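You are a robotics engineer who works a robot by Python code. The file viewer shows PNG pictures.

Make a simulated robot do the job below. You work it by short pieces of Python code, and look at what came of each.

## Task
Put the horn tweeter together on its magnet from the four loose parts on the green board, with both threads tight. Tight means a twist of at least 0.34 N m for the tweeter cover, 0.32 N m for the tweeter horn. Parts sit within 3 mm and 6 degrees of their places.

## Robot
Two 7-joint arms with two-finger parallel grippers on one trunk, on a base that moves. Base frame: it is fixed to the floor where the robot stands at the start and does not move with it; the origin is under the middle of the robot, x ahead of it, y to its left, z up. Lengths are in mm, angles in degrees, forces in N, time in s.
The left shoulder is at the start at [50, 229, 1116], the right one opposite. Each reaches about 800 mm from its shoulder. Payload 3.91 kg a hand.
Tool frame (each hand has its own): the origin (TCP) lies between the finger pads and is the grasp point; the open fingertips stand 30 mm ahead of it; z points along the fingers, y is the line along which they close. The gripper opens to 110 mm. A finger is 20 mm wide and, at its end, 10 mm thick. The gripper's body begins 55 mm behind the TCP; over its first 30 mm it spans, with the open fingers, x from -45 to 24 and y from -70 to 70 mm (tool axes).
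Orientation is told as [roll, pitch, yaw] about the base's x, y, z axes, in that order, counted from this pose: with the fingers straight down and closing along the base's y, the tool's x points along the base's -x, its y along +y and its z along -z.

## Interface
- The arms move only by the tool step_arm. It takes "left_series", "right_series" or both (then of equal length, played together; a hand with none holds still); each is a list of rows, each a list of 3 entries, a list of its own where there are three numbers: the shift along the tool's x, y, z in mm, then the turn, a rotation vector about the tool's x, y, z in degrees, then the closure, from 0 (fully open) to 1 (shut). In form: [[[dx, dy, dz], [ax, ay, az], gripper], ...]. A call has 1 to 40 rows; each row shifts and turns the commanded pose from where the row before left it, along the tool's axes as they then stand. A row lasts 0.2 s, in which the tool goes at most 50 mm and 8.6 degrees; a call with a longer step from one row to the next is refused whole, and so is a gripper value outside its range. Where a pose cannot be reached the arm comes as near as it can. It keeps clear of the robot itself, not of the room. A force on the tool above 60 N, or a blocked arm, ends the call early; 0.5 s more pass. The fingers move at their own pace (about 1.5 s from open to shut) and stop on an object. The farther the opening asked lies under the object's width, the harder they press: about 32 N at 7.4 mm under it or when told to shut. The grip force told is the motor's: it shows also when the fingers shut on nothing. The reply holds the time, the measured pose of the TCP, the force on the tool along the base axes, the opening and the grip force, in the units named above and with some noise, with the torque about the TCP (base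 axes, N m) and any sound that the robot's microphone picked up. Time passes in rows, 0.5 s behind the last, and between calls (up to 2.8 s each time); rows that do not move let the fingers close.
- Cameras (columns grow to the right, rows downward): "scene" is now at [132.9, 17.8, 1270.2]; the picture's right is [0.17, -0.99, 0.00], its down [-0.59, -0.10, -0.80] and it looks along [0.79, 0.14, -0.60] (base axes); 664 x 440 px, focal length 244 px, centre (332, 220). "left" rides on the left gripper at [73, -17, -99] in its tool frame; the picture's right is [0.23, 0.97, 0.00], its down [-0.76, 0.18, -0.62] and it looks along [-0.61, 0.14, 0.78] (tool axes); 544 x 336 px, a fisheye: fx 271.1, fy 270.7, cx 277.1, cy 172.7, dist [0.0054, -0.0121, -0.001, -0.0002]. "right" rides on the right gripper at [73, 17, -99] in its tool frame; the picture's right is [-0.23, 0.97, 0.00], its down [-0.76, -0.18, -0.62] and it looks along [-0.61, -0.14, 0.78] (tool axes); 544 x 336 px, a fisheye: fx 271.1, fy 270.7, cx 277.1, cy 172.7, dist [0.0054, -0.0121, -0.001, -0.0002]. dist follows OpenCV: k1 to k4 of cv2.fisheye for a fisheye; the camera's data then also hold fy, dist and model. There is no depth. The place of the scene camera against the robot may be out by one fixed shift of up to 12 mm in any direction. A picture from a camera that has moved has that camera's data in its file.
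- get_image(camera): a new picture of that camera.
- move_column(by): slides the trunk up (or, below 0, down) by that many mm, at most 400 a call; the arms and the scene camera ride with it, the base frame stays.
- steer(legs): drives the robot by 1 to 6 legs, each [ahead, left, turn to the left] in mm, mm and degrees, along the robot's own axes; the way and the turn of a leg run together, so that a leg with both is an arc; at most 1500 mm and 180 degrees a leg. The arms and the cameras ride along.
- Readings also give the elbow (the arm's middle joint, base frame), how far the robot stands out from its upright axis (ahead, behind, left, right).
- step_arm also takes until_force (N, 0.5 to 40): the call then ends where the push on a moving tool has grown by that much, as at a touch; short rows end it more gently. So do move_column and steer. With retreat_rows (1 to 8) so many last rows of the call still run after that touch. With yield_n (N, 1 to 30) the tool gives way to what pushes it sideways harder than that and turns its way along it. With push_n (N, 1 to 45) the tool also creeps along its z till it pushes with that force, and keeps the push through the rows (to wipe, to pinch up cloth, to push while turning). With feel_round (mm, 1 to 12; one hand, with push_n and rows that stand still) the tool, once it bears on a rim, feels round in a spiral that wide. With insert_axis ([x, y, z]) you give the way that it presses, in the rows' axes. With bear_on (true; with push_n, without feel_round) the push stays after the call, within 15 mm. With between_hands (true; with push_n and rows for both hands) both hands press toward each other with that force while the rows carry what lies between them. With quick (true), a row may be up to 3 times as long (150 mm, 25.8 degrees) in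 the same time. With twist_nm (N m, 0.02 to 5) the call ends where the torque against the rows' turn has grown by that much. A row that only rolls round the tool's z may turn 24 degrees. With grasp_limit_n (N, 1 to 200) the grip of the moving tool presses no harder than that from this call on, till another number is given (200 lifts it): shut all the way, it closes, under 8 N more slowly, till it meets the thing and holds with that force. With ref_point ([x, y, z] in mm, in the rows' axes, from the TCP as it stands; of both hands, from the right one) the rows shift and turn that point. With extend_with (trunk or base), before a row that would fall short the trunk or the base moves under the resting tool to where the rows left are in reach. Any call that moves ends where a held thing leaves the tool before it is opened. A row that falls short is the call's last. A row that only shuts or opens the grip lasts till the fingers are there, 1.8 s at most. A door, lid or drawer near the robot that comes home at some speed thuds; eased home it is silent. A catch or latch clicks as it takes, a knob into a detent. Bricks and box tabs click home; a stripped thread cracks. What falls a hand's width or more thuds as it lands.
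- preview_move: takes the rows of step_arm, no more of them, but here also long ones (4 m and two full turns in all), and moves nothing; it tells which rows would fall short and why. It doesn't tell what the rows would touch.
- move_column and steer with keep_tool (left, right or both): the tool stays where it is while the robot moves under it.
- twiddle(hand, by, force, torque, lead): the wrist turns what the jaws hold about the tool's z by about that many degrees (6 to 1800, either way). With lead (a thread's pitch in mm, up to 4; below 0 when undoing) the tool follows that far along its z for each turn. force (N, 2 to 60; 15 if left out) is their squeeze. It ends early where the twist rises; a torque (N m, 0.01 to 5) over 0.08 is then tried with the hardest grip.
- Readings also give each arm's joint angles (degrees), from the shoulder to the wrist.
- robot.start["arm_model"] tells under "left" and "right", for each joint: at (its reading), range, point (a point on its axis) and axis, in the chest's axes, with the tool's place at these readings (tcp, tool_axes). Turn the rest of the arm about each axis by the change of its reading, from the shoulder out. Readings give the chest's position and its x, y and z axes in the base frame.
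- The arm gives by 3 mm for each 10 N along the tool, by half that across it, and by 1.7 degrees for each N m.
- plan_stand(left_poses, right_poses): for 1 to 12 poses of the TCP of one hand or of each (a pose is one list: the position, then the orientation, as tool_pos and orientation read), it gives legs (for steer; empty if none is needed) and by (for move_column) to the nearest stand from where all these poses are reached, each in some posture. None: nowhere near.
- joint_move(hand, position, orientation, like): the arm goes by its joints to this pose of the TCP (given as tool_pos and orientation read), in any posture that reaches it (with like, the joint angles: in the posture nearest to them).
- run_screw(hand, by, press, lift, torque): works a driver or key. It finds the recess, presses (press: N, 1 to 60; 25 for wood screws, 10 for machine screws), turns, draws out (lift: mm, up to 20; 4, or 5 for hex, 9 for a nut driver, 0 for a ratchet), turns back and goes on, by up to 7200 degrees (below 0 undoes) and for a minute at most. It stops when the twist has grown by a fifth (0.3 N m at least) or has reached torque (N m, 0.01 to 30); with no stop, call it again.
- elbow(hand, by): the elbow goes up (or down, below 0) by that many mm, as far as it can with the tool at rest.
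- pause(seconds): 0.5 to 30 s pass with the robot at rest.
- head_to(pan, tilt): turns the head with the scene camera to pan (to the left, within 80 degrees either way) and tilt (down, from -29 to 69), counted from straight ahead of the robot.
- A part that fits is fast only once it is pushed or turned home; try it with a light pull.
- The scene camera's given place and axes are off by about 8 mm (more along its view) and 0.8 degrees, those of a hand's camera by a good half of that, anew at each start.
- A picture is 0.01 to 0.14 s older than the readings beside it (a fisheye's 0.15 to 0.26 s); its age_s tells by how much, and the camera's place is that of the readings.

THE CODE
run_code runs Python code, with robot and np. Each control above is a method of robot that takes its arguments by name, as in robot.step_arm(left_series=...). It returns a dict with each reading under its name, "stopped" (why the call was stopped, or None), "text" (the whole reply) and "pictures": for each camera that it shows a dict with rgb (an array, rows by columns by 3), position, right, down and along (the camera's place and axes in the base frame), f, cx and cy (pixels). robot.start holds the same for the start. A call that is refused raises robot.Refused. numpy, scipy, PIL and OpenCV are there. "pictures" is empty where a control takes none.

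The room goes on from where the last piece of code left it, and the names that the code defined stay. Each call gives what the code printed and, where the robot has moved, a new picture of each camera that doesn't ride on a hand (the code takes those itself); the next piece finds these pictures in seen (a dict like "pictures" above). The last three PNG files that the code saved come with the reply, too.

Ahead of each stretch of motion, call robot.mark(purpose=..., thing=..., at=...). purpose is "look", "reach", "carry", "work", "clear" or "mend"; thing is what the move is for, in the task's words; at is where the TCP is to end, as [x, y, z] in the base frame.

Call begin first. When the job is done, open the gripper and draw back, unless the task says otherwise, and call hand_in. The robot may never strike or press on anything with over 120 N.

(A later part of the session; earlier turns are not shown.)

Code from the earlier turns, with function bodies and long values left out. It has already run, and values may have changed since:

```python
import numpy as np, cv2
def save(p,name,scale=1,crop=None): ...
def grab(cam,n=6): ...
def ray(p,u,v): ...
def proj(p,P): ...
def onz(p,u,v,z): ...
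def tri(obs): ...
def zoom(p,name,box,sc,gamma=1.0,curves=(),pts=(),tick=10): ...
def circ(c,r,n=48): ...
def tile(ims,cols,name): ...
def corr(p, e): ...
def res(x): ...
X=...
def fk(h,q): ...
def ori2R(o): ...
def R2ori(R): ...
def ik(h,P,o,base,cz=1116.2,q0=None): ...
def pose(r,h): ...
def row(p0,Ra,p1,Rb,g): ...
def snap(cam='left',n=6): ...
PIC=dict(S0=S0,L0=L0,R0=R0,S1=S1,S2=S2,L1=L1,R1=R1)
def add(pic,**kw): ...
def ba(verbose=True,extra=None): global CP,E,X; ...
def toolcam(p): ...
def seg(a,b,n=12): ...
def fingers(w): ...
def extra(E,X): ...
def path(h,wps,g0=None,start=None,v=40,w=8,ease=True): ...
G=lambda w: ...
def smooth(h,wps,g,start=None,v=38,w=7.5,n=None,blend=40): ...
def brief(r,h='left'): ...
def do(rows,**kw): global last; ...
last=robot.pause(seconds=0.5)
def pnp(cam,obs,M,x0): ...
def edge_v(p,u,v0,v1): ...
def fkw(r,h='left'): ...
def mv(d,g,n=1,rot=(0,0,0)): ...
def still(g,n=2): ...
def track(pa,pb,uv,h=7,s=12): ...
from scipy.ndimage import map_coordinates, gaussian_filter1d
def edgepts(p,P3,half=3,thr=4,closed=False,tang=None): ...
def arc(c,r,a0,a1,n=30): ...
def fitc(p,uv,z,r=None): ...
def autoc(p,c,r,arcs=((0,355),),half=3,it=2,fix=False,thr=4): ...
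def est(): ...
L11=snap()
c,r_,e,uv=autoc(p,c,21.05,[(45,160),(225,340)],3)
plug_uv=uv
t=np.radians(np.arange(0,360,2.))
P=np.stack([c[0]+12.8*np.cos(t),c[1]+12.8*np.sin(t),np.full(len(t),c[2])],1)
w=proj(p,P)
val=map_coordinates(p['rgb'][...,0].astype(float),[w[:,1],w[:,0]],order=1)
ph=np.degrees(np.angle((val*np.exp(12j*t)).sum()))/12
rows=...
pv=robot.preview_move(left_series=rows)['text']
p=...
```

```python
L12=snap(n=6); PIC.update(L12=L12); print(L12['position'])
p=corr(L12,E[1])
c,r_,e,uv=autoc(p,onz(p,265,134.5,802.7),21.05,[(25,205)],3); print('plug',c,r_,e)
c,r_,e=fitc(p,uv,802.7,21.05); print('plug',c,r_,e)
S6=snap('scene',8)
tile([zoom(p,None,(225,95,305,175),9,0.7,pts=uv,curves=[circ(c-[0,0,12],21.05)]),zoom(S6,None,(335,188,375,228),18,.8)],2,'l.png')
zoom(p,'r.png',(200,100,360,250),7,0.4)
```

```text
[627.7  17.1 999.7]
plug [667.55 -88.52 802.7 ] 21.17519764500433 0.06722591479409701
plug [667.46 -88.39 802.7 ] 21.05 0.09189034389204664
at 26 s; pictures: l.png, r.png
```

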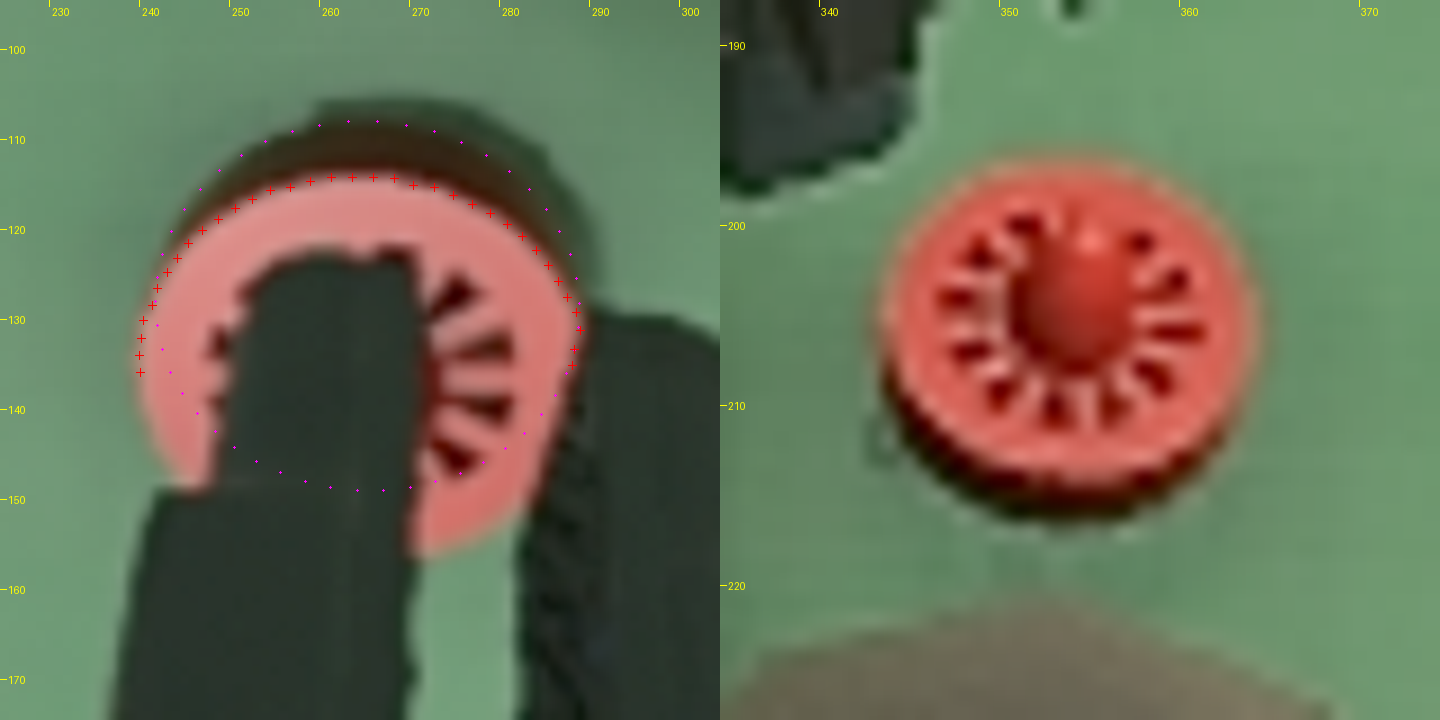

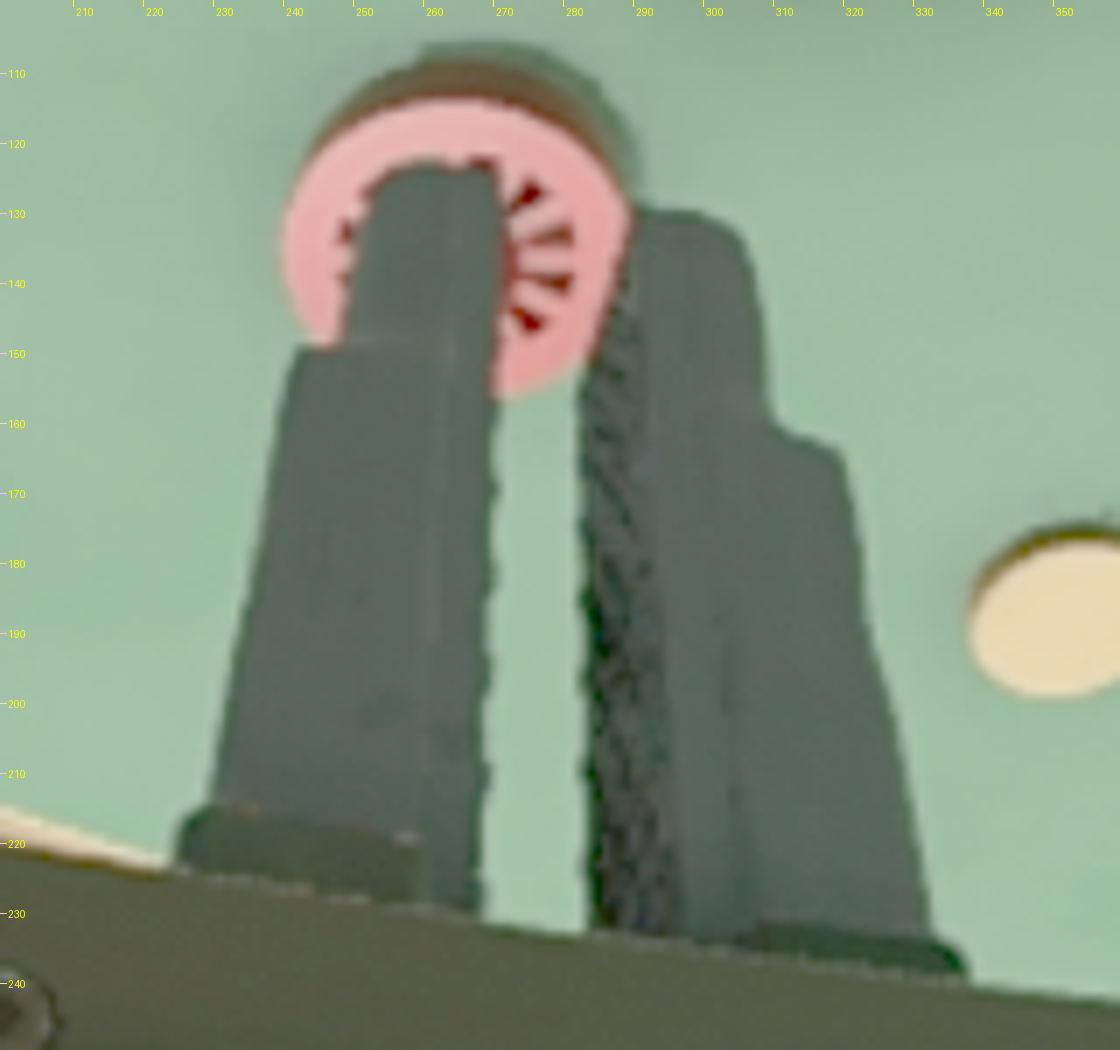

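```python
robot.mark(purpose='mend',thing='tweeter phase plug (red)',at=[668,-88.8,824.7])
rows=smooth('left',[([668,-88.8,880],[0,0,-66]),([668,-88.8,824.8],[0,0,-66])],G(56),start=est(),n=9,blend=25)
do(rows+still(G(56),2)); print(est()[0])
L13=snap(); print(L13['position'])
p=corr(L13,E[1]); c,r_,e,uv=autoc(p,c,21.05,[(0,355)],4); print('plug',c,r_,e)
zoom(p,'l.png',(190,80,370,210),6,0.6,pts=uv)
```

```text
t 28.4 stopped None | pos [667.1, -89.6, 824.0] ori [0.0, 0.2, -66.0] F [0.4, -0.1, 0.2] T [-0.01, -0.01, 0.04] w 56.4 gf 0.1 q [79.0, 12.1, -97.3, 97.5, -101.9, 82.0, -144.3] chest [299.5, 29.6, 1120.7]
   >> left_mean force: [-0.05, -0.34, 0.06]
   >> right_mean force: [-0.01, -0.35, 0.11]
   >> left joints allow a turn about the tool's z of: [30.0, -330.0]
[667.34 -89.26 824.04]
[622.2 -29.1 924.5]
plug [666.49 -88.16 802.7 ] 20.982791480186588 0.07529631655958369
at 28 s; pictures: scene, l.png
```

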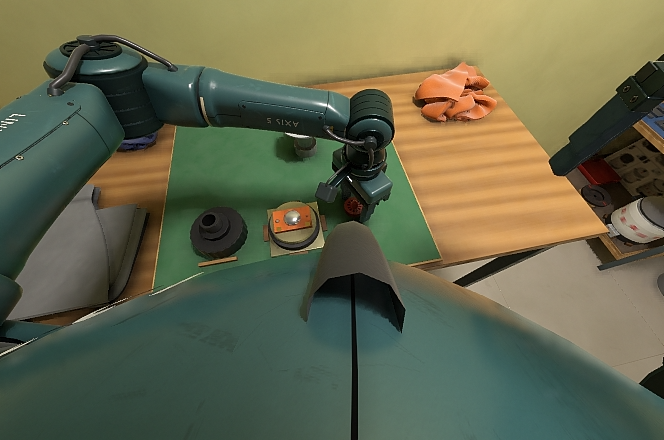

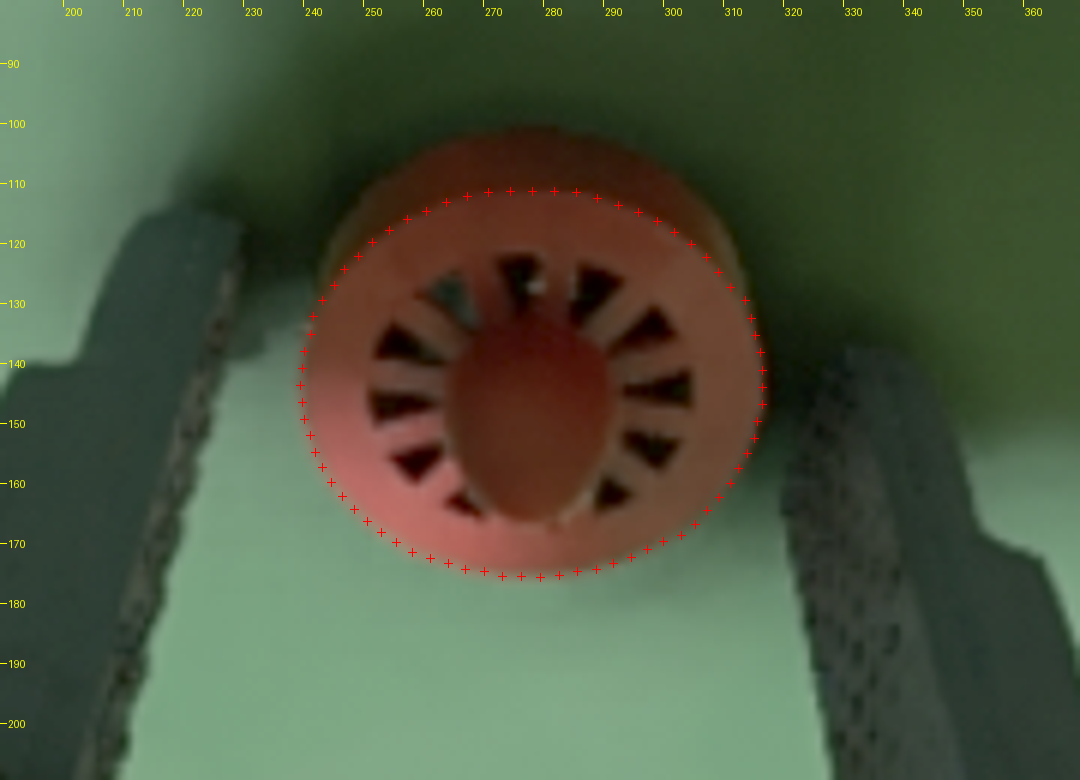

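```python
do(still(1,3),grasp_limit_n=25)
L14=snap()
robot.mark(purpose='carry',thing='tweeter phase plug (red)',at=[641.8,37.8,865])
do(mv([0,0,3],1,1)+mv([0,0,12],1,2)+still(1,1)); print(est()[0])
L15=snap(); p=corr(L15,E[1]); dz=L15['position'][2]-L14['position'][2]
c15,r_,e,uv=autoc(p,c+[0,0,dz],21.05,[(55,170),(235,350)],3); print('plug',c15,r_,e)
tile([zoom(L14,None,(210,85,350,200),5,0.6,pts=uv[::3]),zoom(p,None,(210,85,350,200),5,0.6,pts=uv[::3])],2,'l.png')
```

```text
t 29.9 stopped None | pos [667.0, -89.7, 824.0] ori [0.0, 0.2, -66.0] F [0.4, 0.8, -0.6] T [0.01, 0.0, 0.01] w 41.4 gf 24.7 q [79.0, 12.1, -97.3, 97.5, -101.9, 82.0, -144.3] chest [299.5, 29.6, 1120.7]
   >> left_mean force: [0.11, -0.09, 0.3]
   >> right_mean force: [0.04, -0.2, 0.06]
   >> left joints allow a turn about the tool's z of: [30.0, -330.0]
t 30.7 stopped None | pos [667.6, -88.9, 839.4] ori [0.0, 0.2, -66.0] F [-1.0, -0.7, 0.0] T [0.01, 0.0, 0.01] w 41.4 gf 24.2 q [80.4, 12.3, -96.2, 98.5, -100.4, 83.4, -144.0] chest [299.4, 29.6, 1120.7]
   >> left joints allow a turn about the tool's z of: [30.0, -330.0]
[667.3  -88.92 839.15]
plug [667.16 -88.79 817.7 ] 21.115096548698997 0.0762413921734506
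at 31 s; pictures: scene, l.png
```

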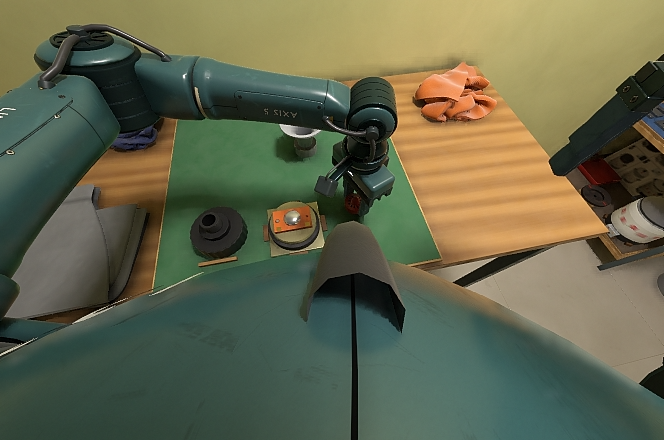

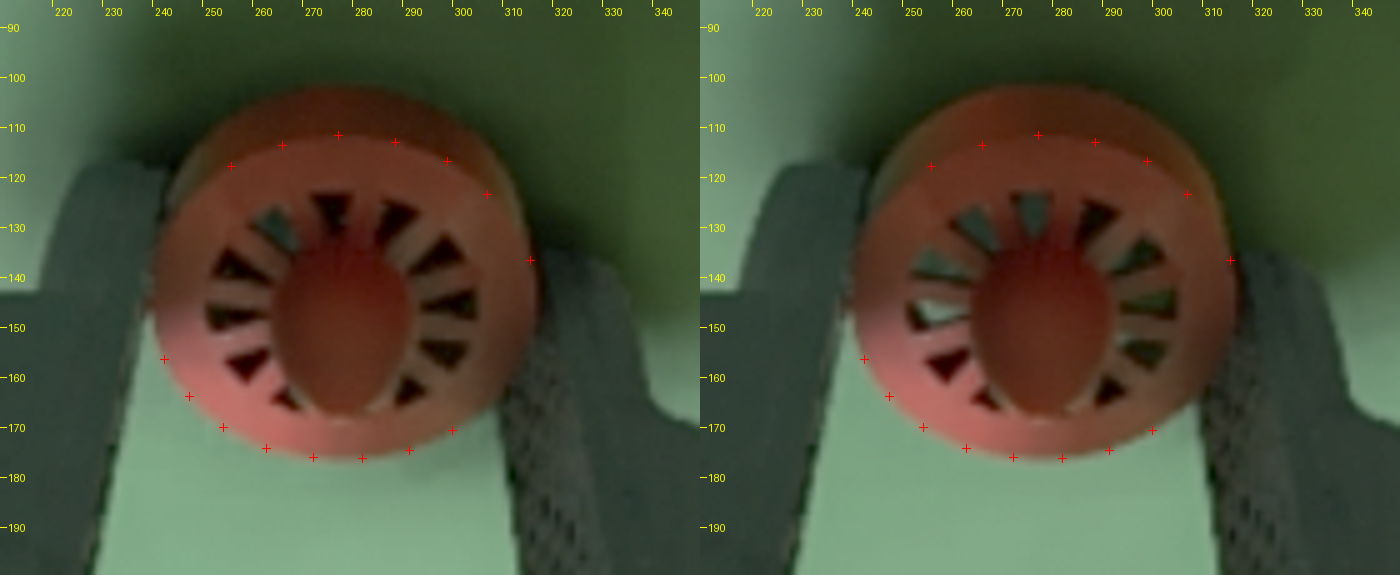

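```python
plug_uv=uv
def ribs(p,c):
    t=np.radians(np.arange(0,360,2.)); P=np.stack([c[0]+12.8*np.cos(t),c[1]+12.8*np.sin(t),np.full(len(t),c[2])],1); w=proj(p,P)
    a=p['rgb'].astype(float); val=map_coordinates(a[...,0]-a[...,1],[w[:,1],w[:,0]],order=1); return np.degrees(np.angle((val*np.exp(12j*t)).sum()))/12
ph=ribs(p,c15); yaw=-66+1.9-ph; print(ph,yaw)
rows=smooth('left',[([667.3,-88,891],[0,0,-66]),([641.4,38.7,893],[0,0,yaw]),([641.4,38.7,879],[0,0,yaw])],1,start=est(),v=24,blend=28)
pv=robot.preview_move(left_series=rows)['text']; print(len(rows),pv)
if pv.startswith('every'):
    do(rows+still(1,2)); print(est()[0])
    L16=snap(n=10); PIC.update(L16=L16); print(L16['position'])
    p=corr(L16,E[1])
    zoom(p,'l.png',(170,0,395,205),6,0.6,pts=list(plug_uv[::3])+[proj(p,X[k])[0] for k in('pnl','pfl','pnr','pfr')])
```

```text
-3.9463094250708193 -60.15369057492917
10 every row is in reach
t 33.3 stopped None | pos [642.7, 38.4, 878.9] ori [0.0, -0.1, -60.0] F [-0.2, 0.4, -0.4] T [0.02, 0.02, -0.04] w 41.4 gf 24.5 q [83.3, 36.4, -94.1, 126.2, -99.2, 86.7, -134.9] chest [299.4, 29.7, 1120.7]
   >> left_mean force: [0.51, 0.28, -0.35]
   >> right_mean force: [-0.21, -0.08, -0.53]
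   >> left joints allow a turn about the tool's z of: [30.0, -310.0]
[642.15  39.3  879.03]
[590.8  94.8 979.7]
at 33 s; pictures: scene, l.png
```

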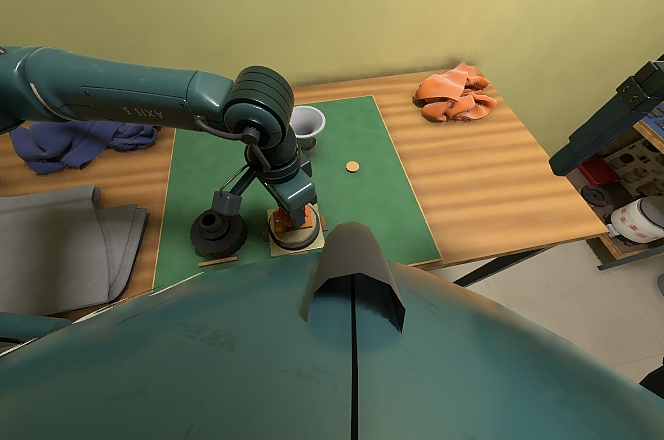

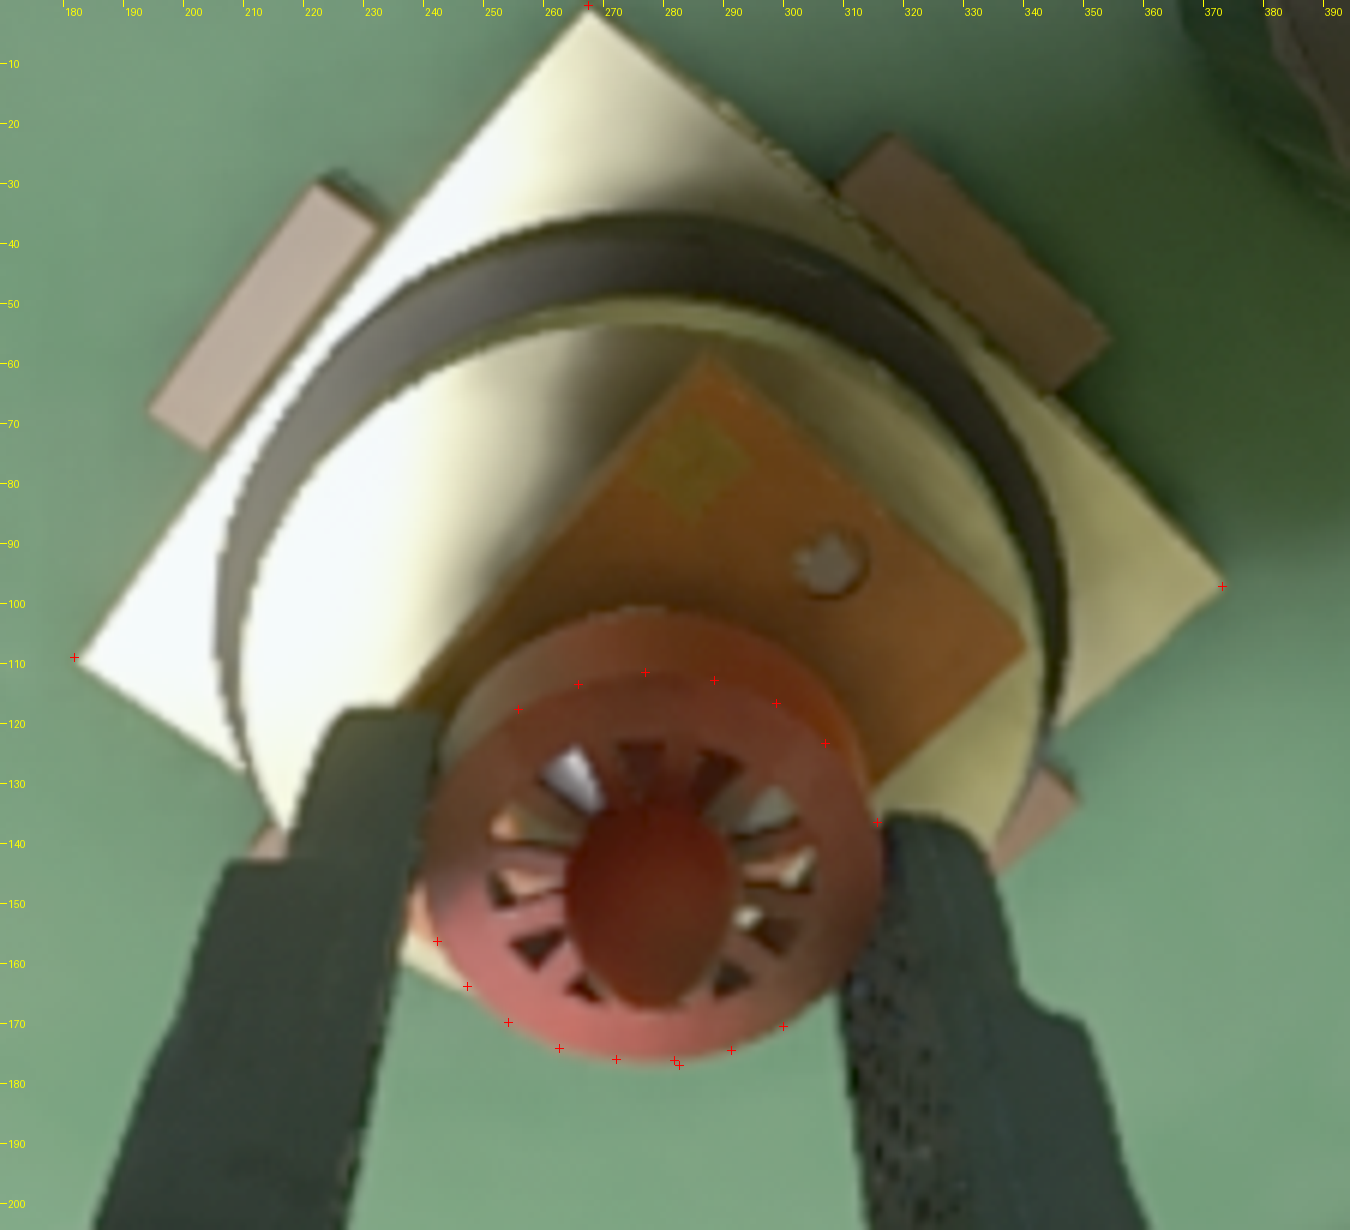

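```python
def fitz(p,uv,r,z0):
    z=z0
    for i in range(4):
        c,rr,e=fitc(p,uv,z); z=p['position'][2]-(p['position'][2]-z)*r/rr
    return fitc(p,uv,z)
cm,r2,e2,uvm=autoc(p,np.array([641.2,38.8,823.6]),43.7,[(20,60),(100,230)],2,thr=2); print('disc',cm,r2,e2,fitz(p,uvm,43.7,823))
cp,_,_=fitz(p,plug_uv,21.05,858); print('plug',cp)
dxy=(cm-cp)[:2]; print(dxy)
if np.linalg.norm(dxy)<3:
    robot.mark(purpose='carry',thing='tweeter phase plug (red)',at=[641.3,38.8,864])
    do(mv([dxy[0],dxy[1],-5],1,1)+mv([0,0,-13],1,9),until_force=4); print(est()[0])
    L17=snap(n=10); print(L17['position']); p=corr(L17,E[1])
    cm,r2,e2,uvm=autoc(p,np.array([641.2,38.8,823.6]),43.7,[(20,60),(100,230)],2.5,thr=2); print('disc',cm,r2,e2,fitz(p,uvm,43.7,823)); print('plug',fitz(p,plug_uv,21.05,845))
    zoom(p,'l.png',(170,20,395,205),6,0.6,pts=list(plug_uv[::3])+list(uvm[::2]))
```

```text
disc [641.77  38.32 823.6 ] 44.10071245706302 0.10258916802920481 (array([641.26,  38.87, 825.04]), np.float64(43.7000000002464), np.float64(0.102054229834728))
plug [641.71  40.16 858.79]
[ 0.06 -1.84]
t 35.5 stopped stopped in row 9 (left hand): the force on the tool changed by as much as was asked; the commanded pose now lies on the row's line, as far along as the tool got | pos [640.8, 36.5, 867.6] ori [0.0, 0.0, -60.0] F [-0.8, -0.8, -0.4] T [-0.01, 0.04, 0.0] w 41.4 gf 24.5 q [81.9, 35.8, -95.2, 125.5, -101.3, 85.7, -134.7] chest [299.5, 29.6, 1120.7]
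   >> left joints allow a turn about the tool's z of: [30.0, -310.0]
   >> stopped in row 9 (left hand): the force on the tool changed by as much as was asked; the commanded pose now lies on the row's line, as far along as the tool got
[640.85  37.21 866.68]
[589.3  93.  966.5]
disc [640.97  38.99 823.6 ] 43.88535309367032 0.10046748091254898 (array([640.73,  39.24, 824.21]), np.float64(43.700000000216235), np.float64(0.10011219979195829))
plug (array([640.28,  38.5 , 845.5 ]), np.float64(21.04999999999617), np.float64(0.0703821758135561))
at 35 s; pictures: scene, l.png
```

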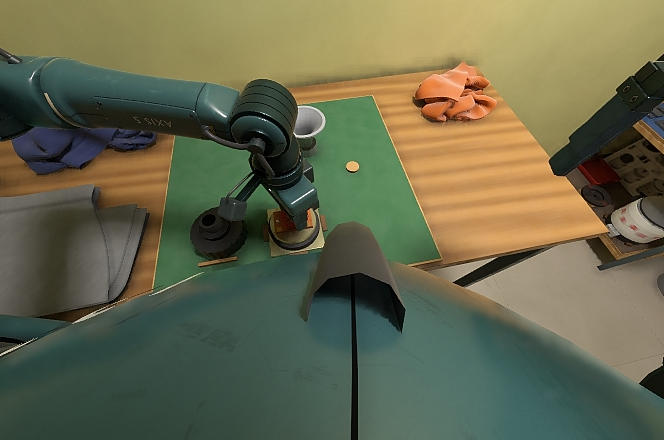

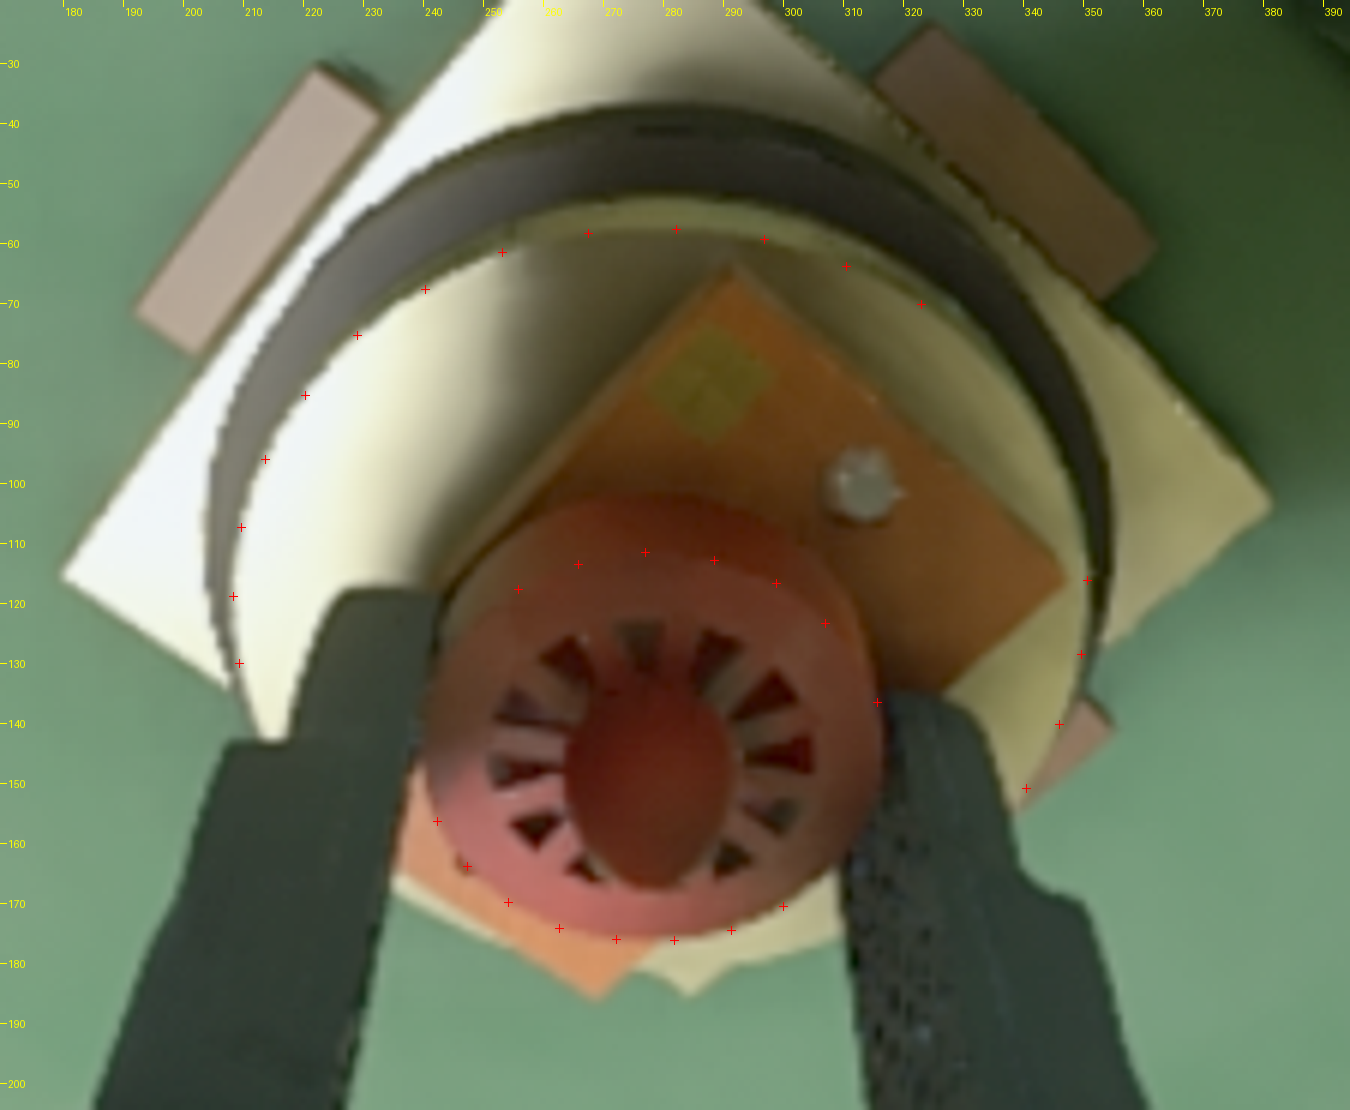

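```python
ct=X['covertop']; ims=[]
for n,box,sc in [('S2',(180,195,260,270),8),('L1',(282,0,372,60),7),('S1',(250,80,315,140),9),('L0',(205,145,285,215),8)]:
    cv=[circ([ct[0],ct[1],z],r) for z,r in[(790.7,49.3),(823,49.3),(831,26),(854,17),(823,26)]]
    ims.append(zoom(CP[n],None,box,sc,.6,curves=cv))
tile(ims,2,'s.png')
```

```text
at 35 s; pictures: s.png
```

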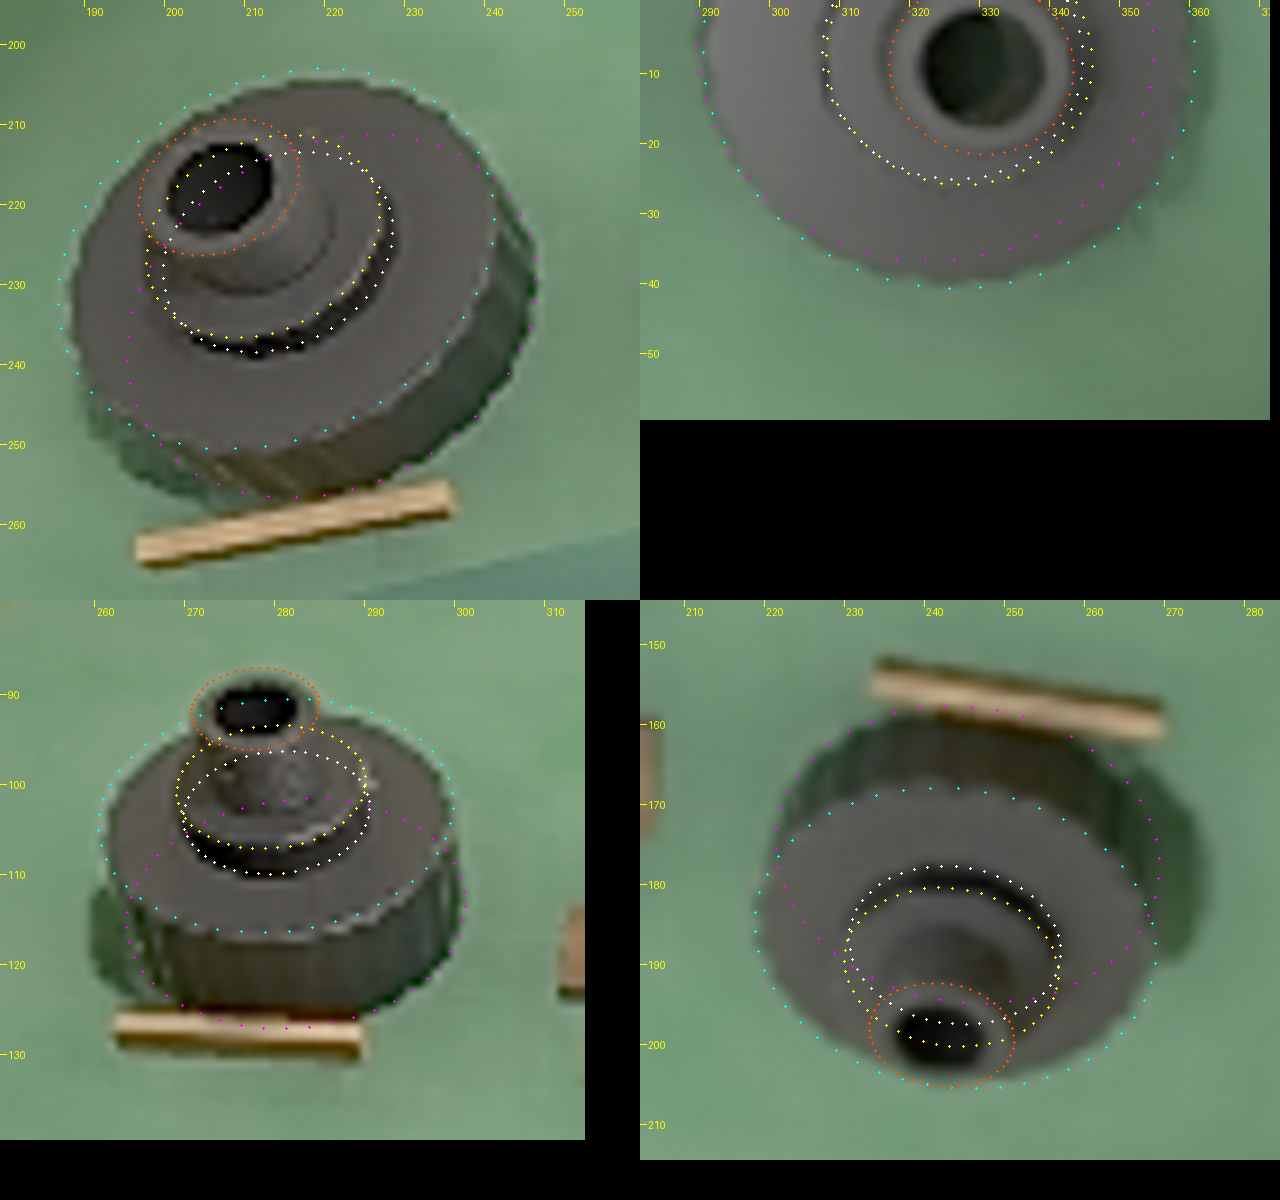

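```python
do(mv([0.5,0.7,-1.7],1,1)+still(1,2)); print(est()[0])
robot.mark(purpose='clear',thing='tweeter phase plug (red)',at=[641,38,910])
rows=still(G(60),1)+mv([0,0,8],G(80),1)+mv([0,0,30],0,2)+mv([0,0,8],0,1)+still(0,1)
do(rows); print(est()[0])
L18=snap(n=8); PIC.update(L18=L18); p=corr(L18,E[1])
cm,r2,e2,uvm=autoc(p,np.array([641.2,38.8,824]),43.8,[(-30,60),(100,230)],2.5,thr=2); print('disc',cm,r2,e2,fitz(p,uvm,43.7,823))
c,r_,e,uv=autoc(p,np.array([641.2,38.8,843.5]),21.05,[(0,355)],2.5,thr=2); print('plug',c,r_,e,fitz(p,uv,21.05,843))
zoom(p,'l.png',(190,15,370,165),7,0.6,pts=list(uv[::3])+list(uvm[::2]))
```

```text
t 36.1 stopped None | pos [642.7, 37.1, 866.2] ori [-0.1, -0.1, -60.0] F [-0.8, -0.6, 5.7] T [0.01, 0.05, -0.01] w 41.4 gf 24.6 q [81.8, 36.0, -95.2, 125.4, -101.3, 85.6, -135.1] chest [299.1, 29.5, 1120.8]
   >> left_mean force: [-0.95, -0.99, 4.82]
   >> right_mean force: [0.02, 0.12, 0.18]
   >> left joints allow a turn about the tool's z of: [30.0, -310.0]
[642.05  37.7  866.04]
t 38.3 stopped None | pos [642.8, 37.5, 910.9] ori [0.0, -0.1, -60.0] F [0.0, 0.3, 0.6] T [0.02, 0.0, -0.03] w 109.9 gf 0.1 q [86.4, 36.2, -90.6, 126.8, -94.1, 89.5, -134.6] chest [299.4, 29.6, 1120.7]
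   >> left joints allow a turn about the tool's z of: [30.0, -310.0]
[641.97  37.83 910.5 ]
disc [641.46  38.43 824.  ] 44.21129045998681 0.11887028388978393 (array([640.81,  39.12, 826.18]), np.float64(43.69999999999834), np.float64(0.11766608255921085))
plug [642.4   37.19 843.5 ] 21.589158874926444 0.09160456881283352 (array([640.98,  38.7 , 847.72]), np.float64(21.049999997914277), np.float64(0.08917500260637468))
at 38 s; pictures: scene, l.png
```

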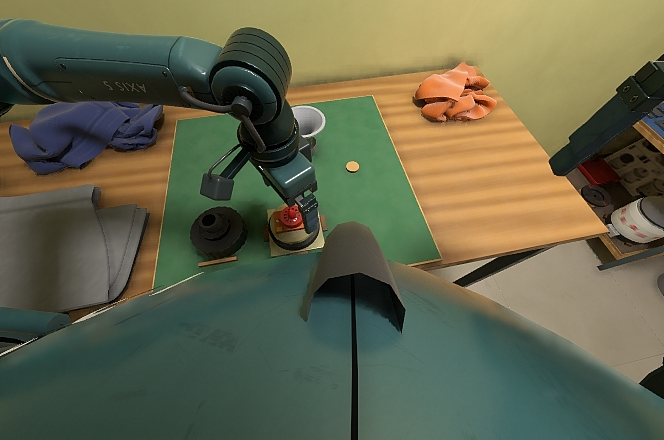

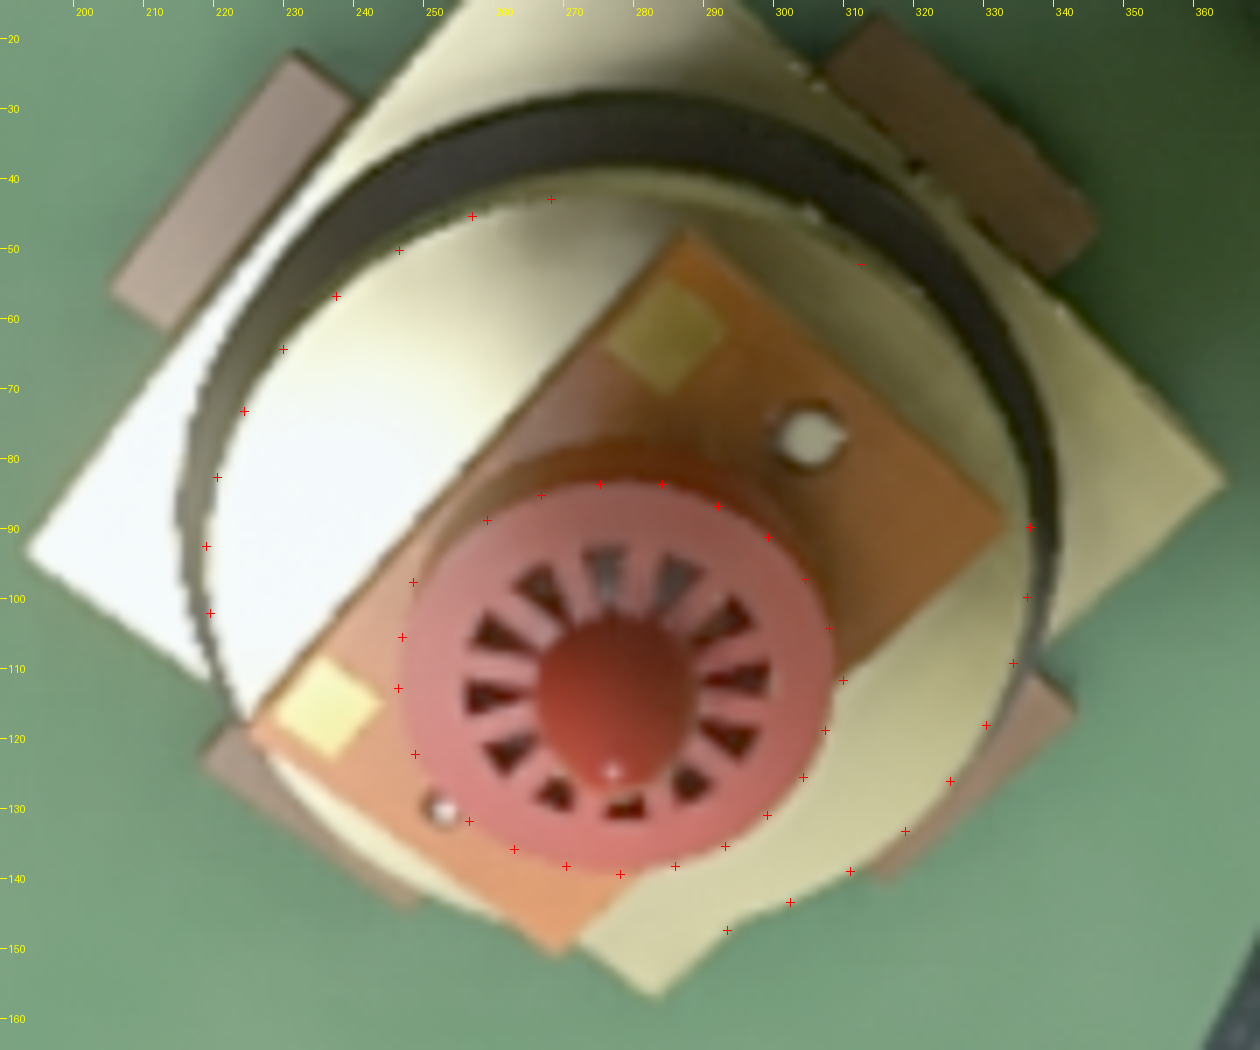

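```python
o18=dict(dbig=(305.3,76.7),dsm=(252.7,130.1),dnl=(333.6,89.2),dnr=(287,49.5),dfl=(269,151.6),dfr=(224.7,119))
for z in(830,832,834):
    P={k:onz(p,*o18[k],z) for k in o18}; d=P['dbig']-P['dsm']
    print(z,(P['dbig']+P['dsm'])/2,np.mean([P[k] for k in('dnl','dnr','dfl','dfr')],0),np.linalg.norm(d).round(2),np.linalg.norm(P['dnl']-P['dnr']).round(2),np.linalg.norm(P['dfl']-P['dfr']).round(2))
cb,rb,e,uvb=autoc(p,np.array([641,38.8,833]),21.05,[(65,160)],2,thr=1,fix=True); print('bottom',cb,rb,e)
for z in(844,845,846,847): print(fitc(p,uv,z))
S7=snap('scene',10)
tile([zoom(p,None,(235,65,320,150),9,.5,curves=[circ(cb,21.05)],pts=uvb[::3]),zoom(S7,None,(266,195,316,245),15,.7)],2,'s.png')
# plug thickness from the held view
q=corr(L15,E[1]); cq=fitz(q,plug_uv,21.05,817)[0]
for t in(11,12,13,14):
    cb2,_,e,_=autoc(q,cq-[0,0,t],21.05,[(70,160)],2.5,thr=1,fix=True); print(t,cb2-cq,e)
```

```text
830 [642.25  37.41 830.  ] [641.99  37.37 830.  ] 58.24 44.3 45.16
832 [641.63  38.07 832.  ] [641.38  38.04 832.  ] 57.6 43.81 44.67
834 [641.01  38.73 834.  ] [640.76  38.7  834.  ] 56.96 43.32 44.17
bottom [641.45  38.39 833.  ] 21.05 0.16392517275567542
(array([642.23,  37.37, 844.  ]), np.float64(21.525352791242454), np.float64(0.0913168555716588))
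(array([641.9 ,  37.73, 845.  ]), np.float64(21.39774035411958), np.float64(0.09074157848166564))
(array([641.56,  38.09, 846.  ]), np.float64(21.2701275545209), np.float64(0.0901665019291169))
(array([641.23,  38.44, 847.  ]), np.float64(21.1425143890594), np.float64(0.08959162746826799))
11 [ -0.62   0.73 -11.  ] 0.057507164310841574
12 [ -0.34   0.41 -12.  ] 0.05546626788642328
13 [ -0.06   0.1  -13.  ] 0.0662922584041592
14 [  0.22  -0.21 -14.  ] 0.066755850367759
at 38 s; pictures: s.png
```

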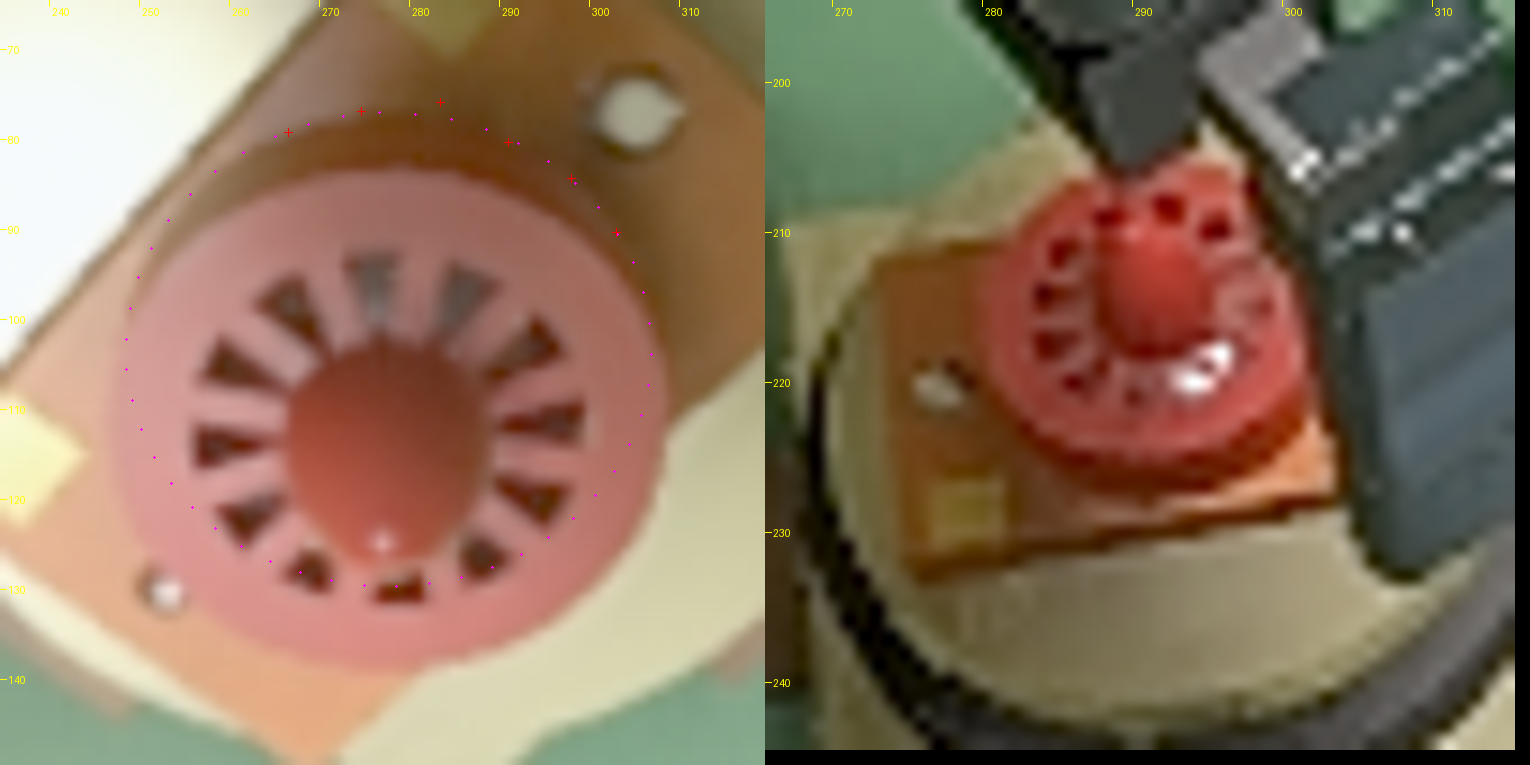

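```python
rows=smooth('left',[([649.5,168,912],[0,0,185]),([650.4,183.8,895],[0,0,215])],0,start=est(),v=38,w=21,blend=25)
print(max(np.linalg.norm(r_[1]) for r_ in rows))
pv=robot.preview_move(left_series=rows+[[[0,0,63],[0,0,0],0]])['text']; print(len(rows),pv)
if pv.startswith('every'):
    robot.mark(purpose='reach',thing='tweeter cover',at=[650.4,183.8,832])
    do(rows+still(0,2),quick=True); print(est()[0])
    L19=snap(n=10); PIC.update(L19=L19); print(L19['position'])
    p=corr(L19,E[1])
    cv=[circ([ct[0],ct[1],z],r) for z,r in[(790.7,48.7),(820.5,48.7),(829,26.5),(854,16),(854,11.5)]]
    zoom(p,'l.png',(170,10,395,205),6,0.5,curves=cv)
    zoom(p,'r.png',(0,0,544,336),2,0.7,tick=50)
```

```text
19.22043149382811
16 every row is in reach
t 42.1 stopped None | pos [651.5, 184.3, 893.7] ori [0.1, -0.1, -145.1] F [-0.3, 0.3, -0.3] T [-0.01, 0.02, 0.03] w 109.9 gf 0.1 q [77.4, 69.5, -85.2, 138.5, -98.2, 88.5, 118.5] chest [300.2, 29.5, 1120.5]
   >> left_mean force: [-0.43, 0.13, -0.29]
   >> right_mean force: [-0.32, -0.31, -0.01]
   >> left joints allow a turn about the tool's z of: [290.0, -50.0]
[652.28 184.14 894.08]
[703.4 240.5 993.9]
at 42 s; pictures: scene, l.png, r.png
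```

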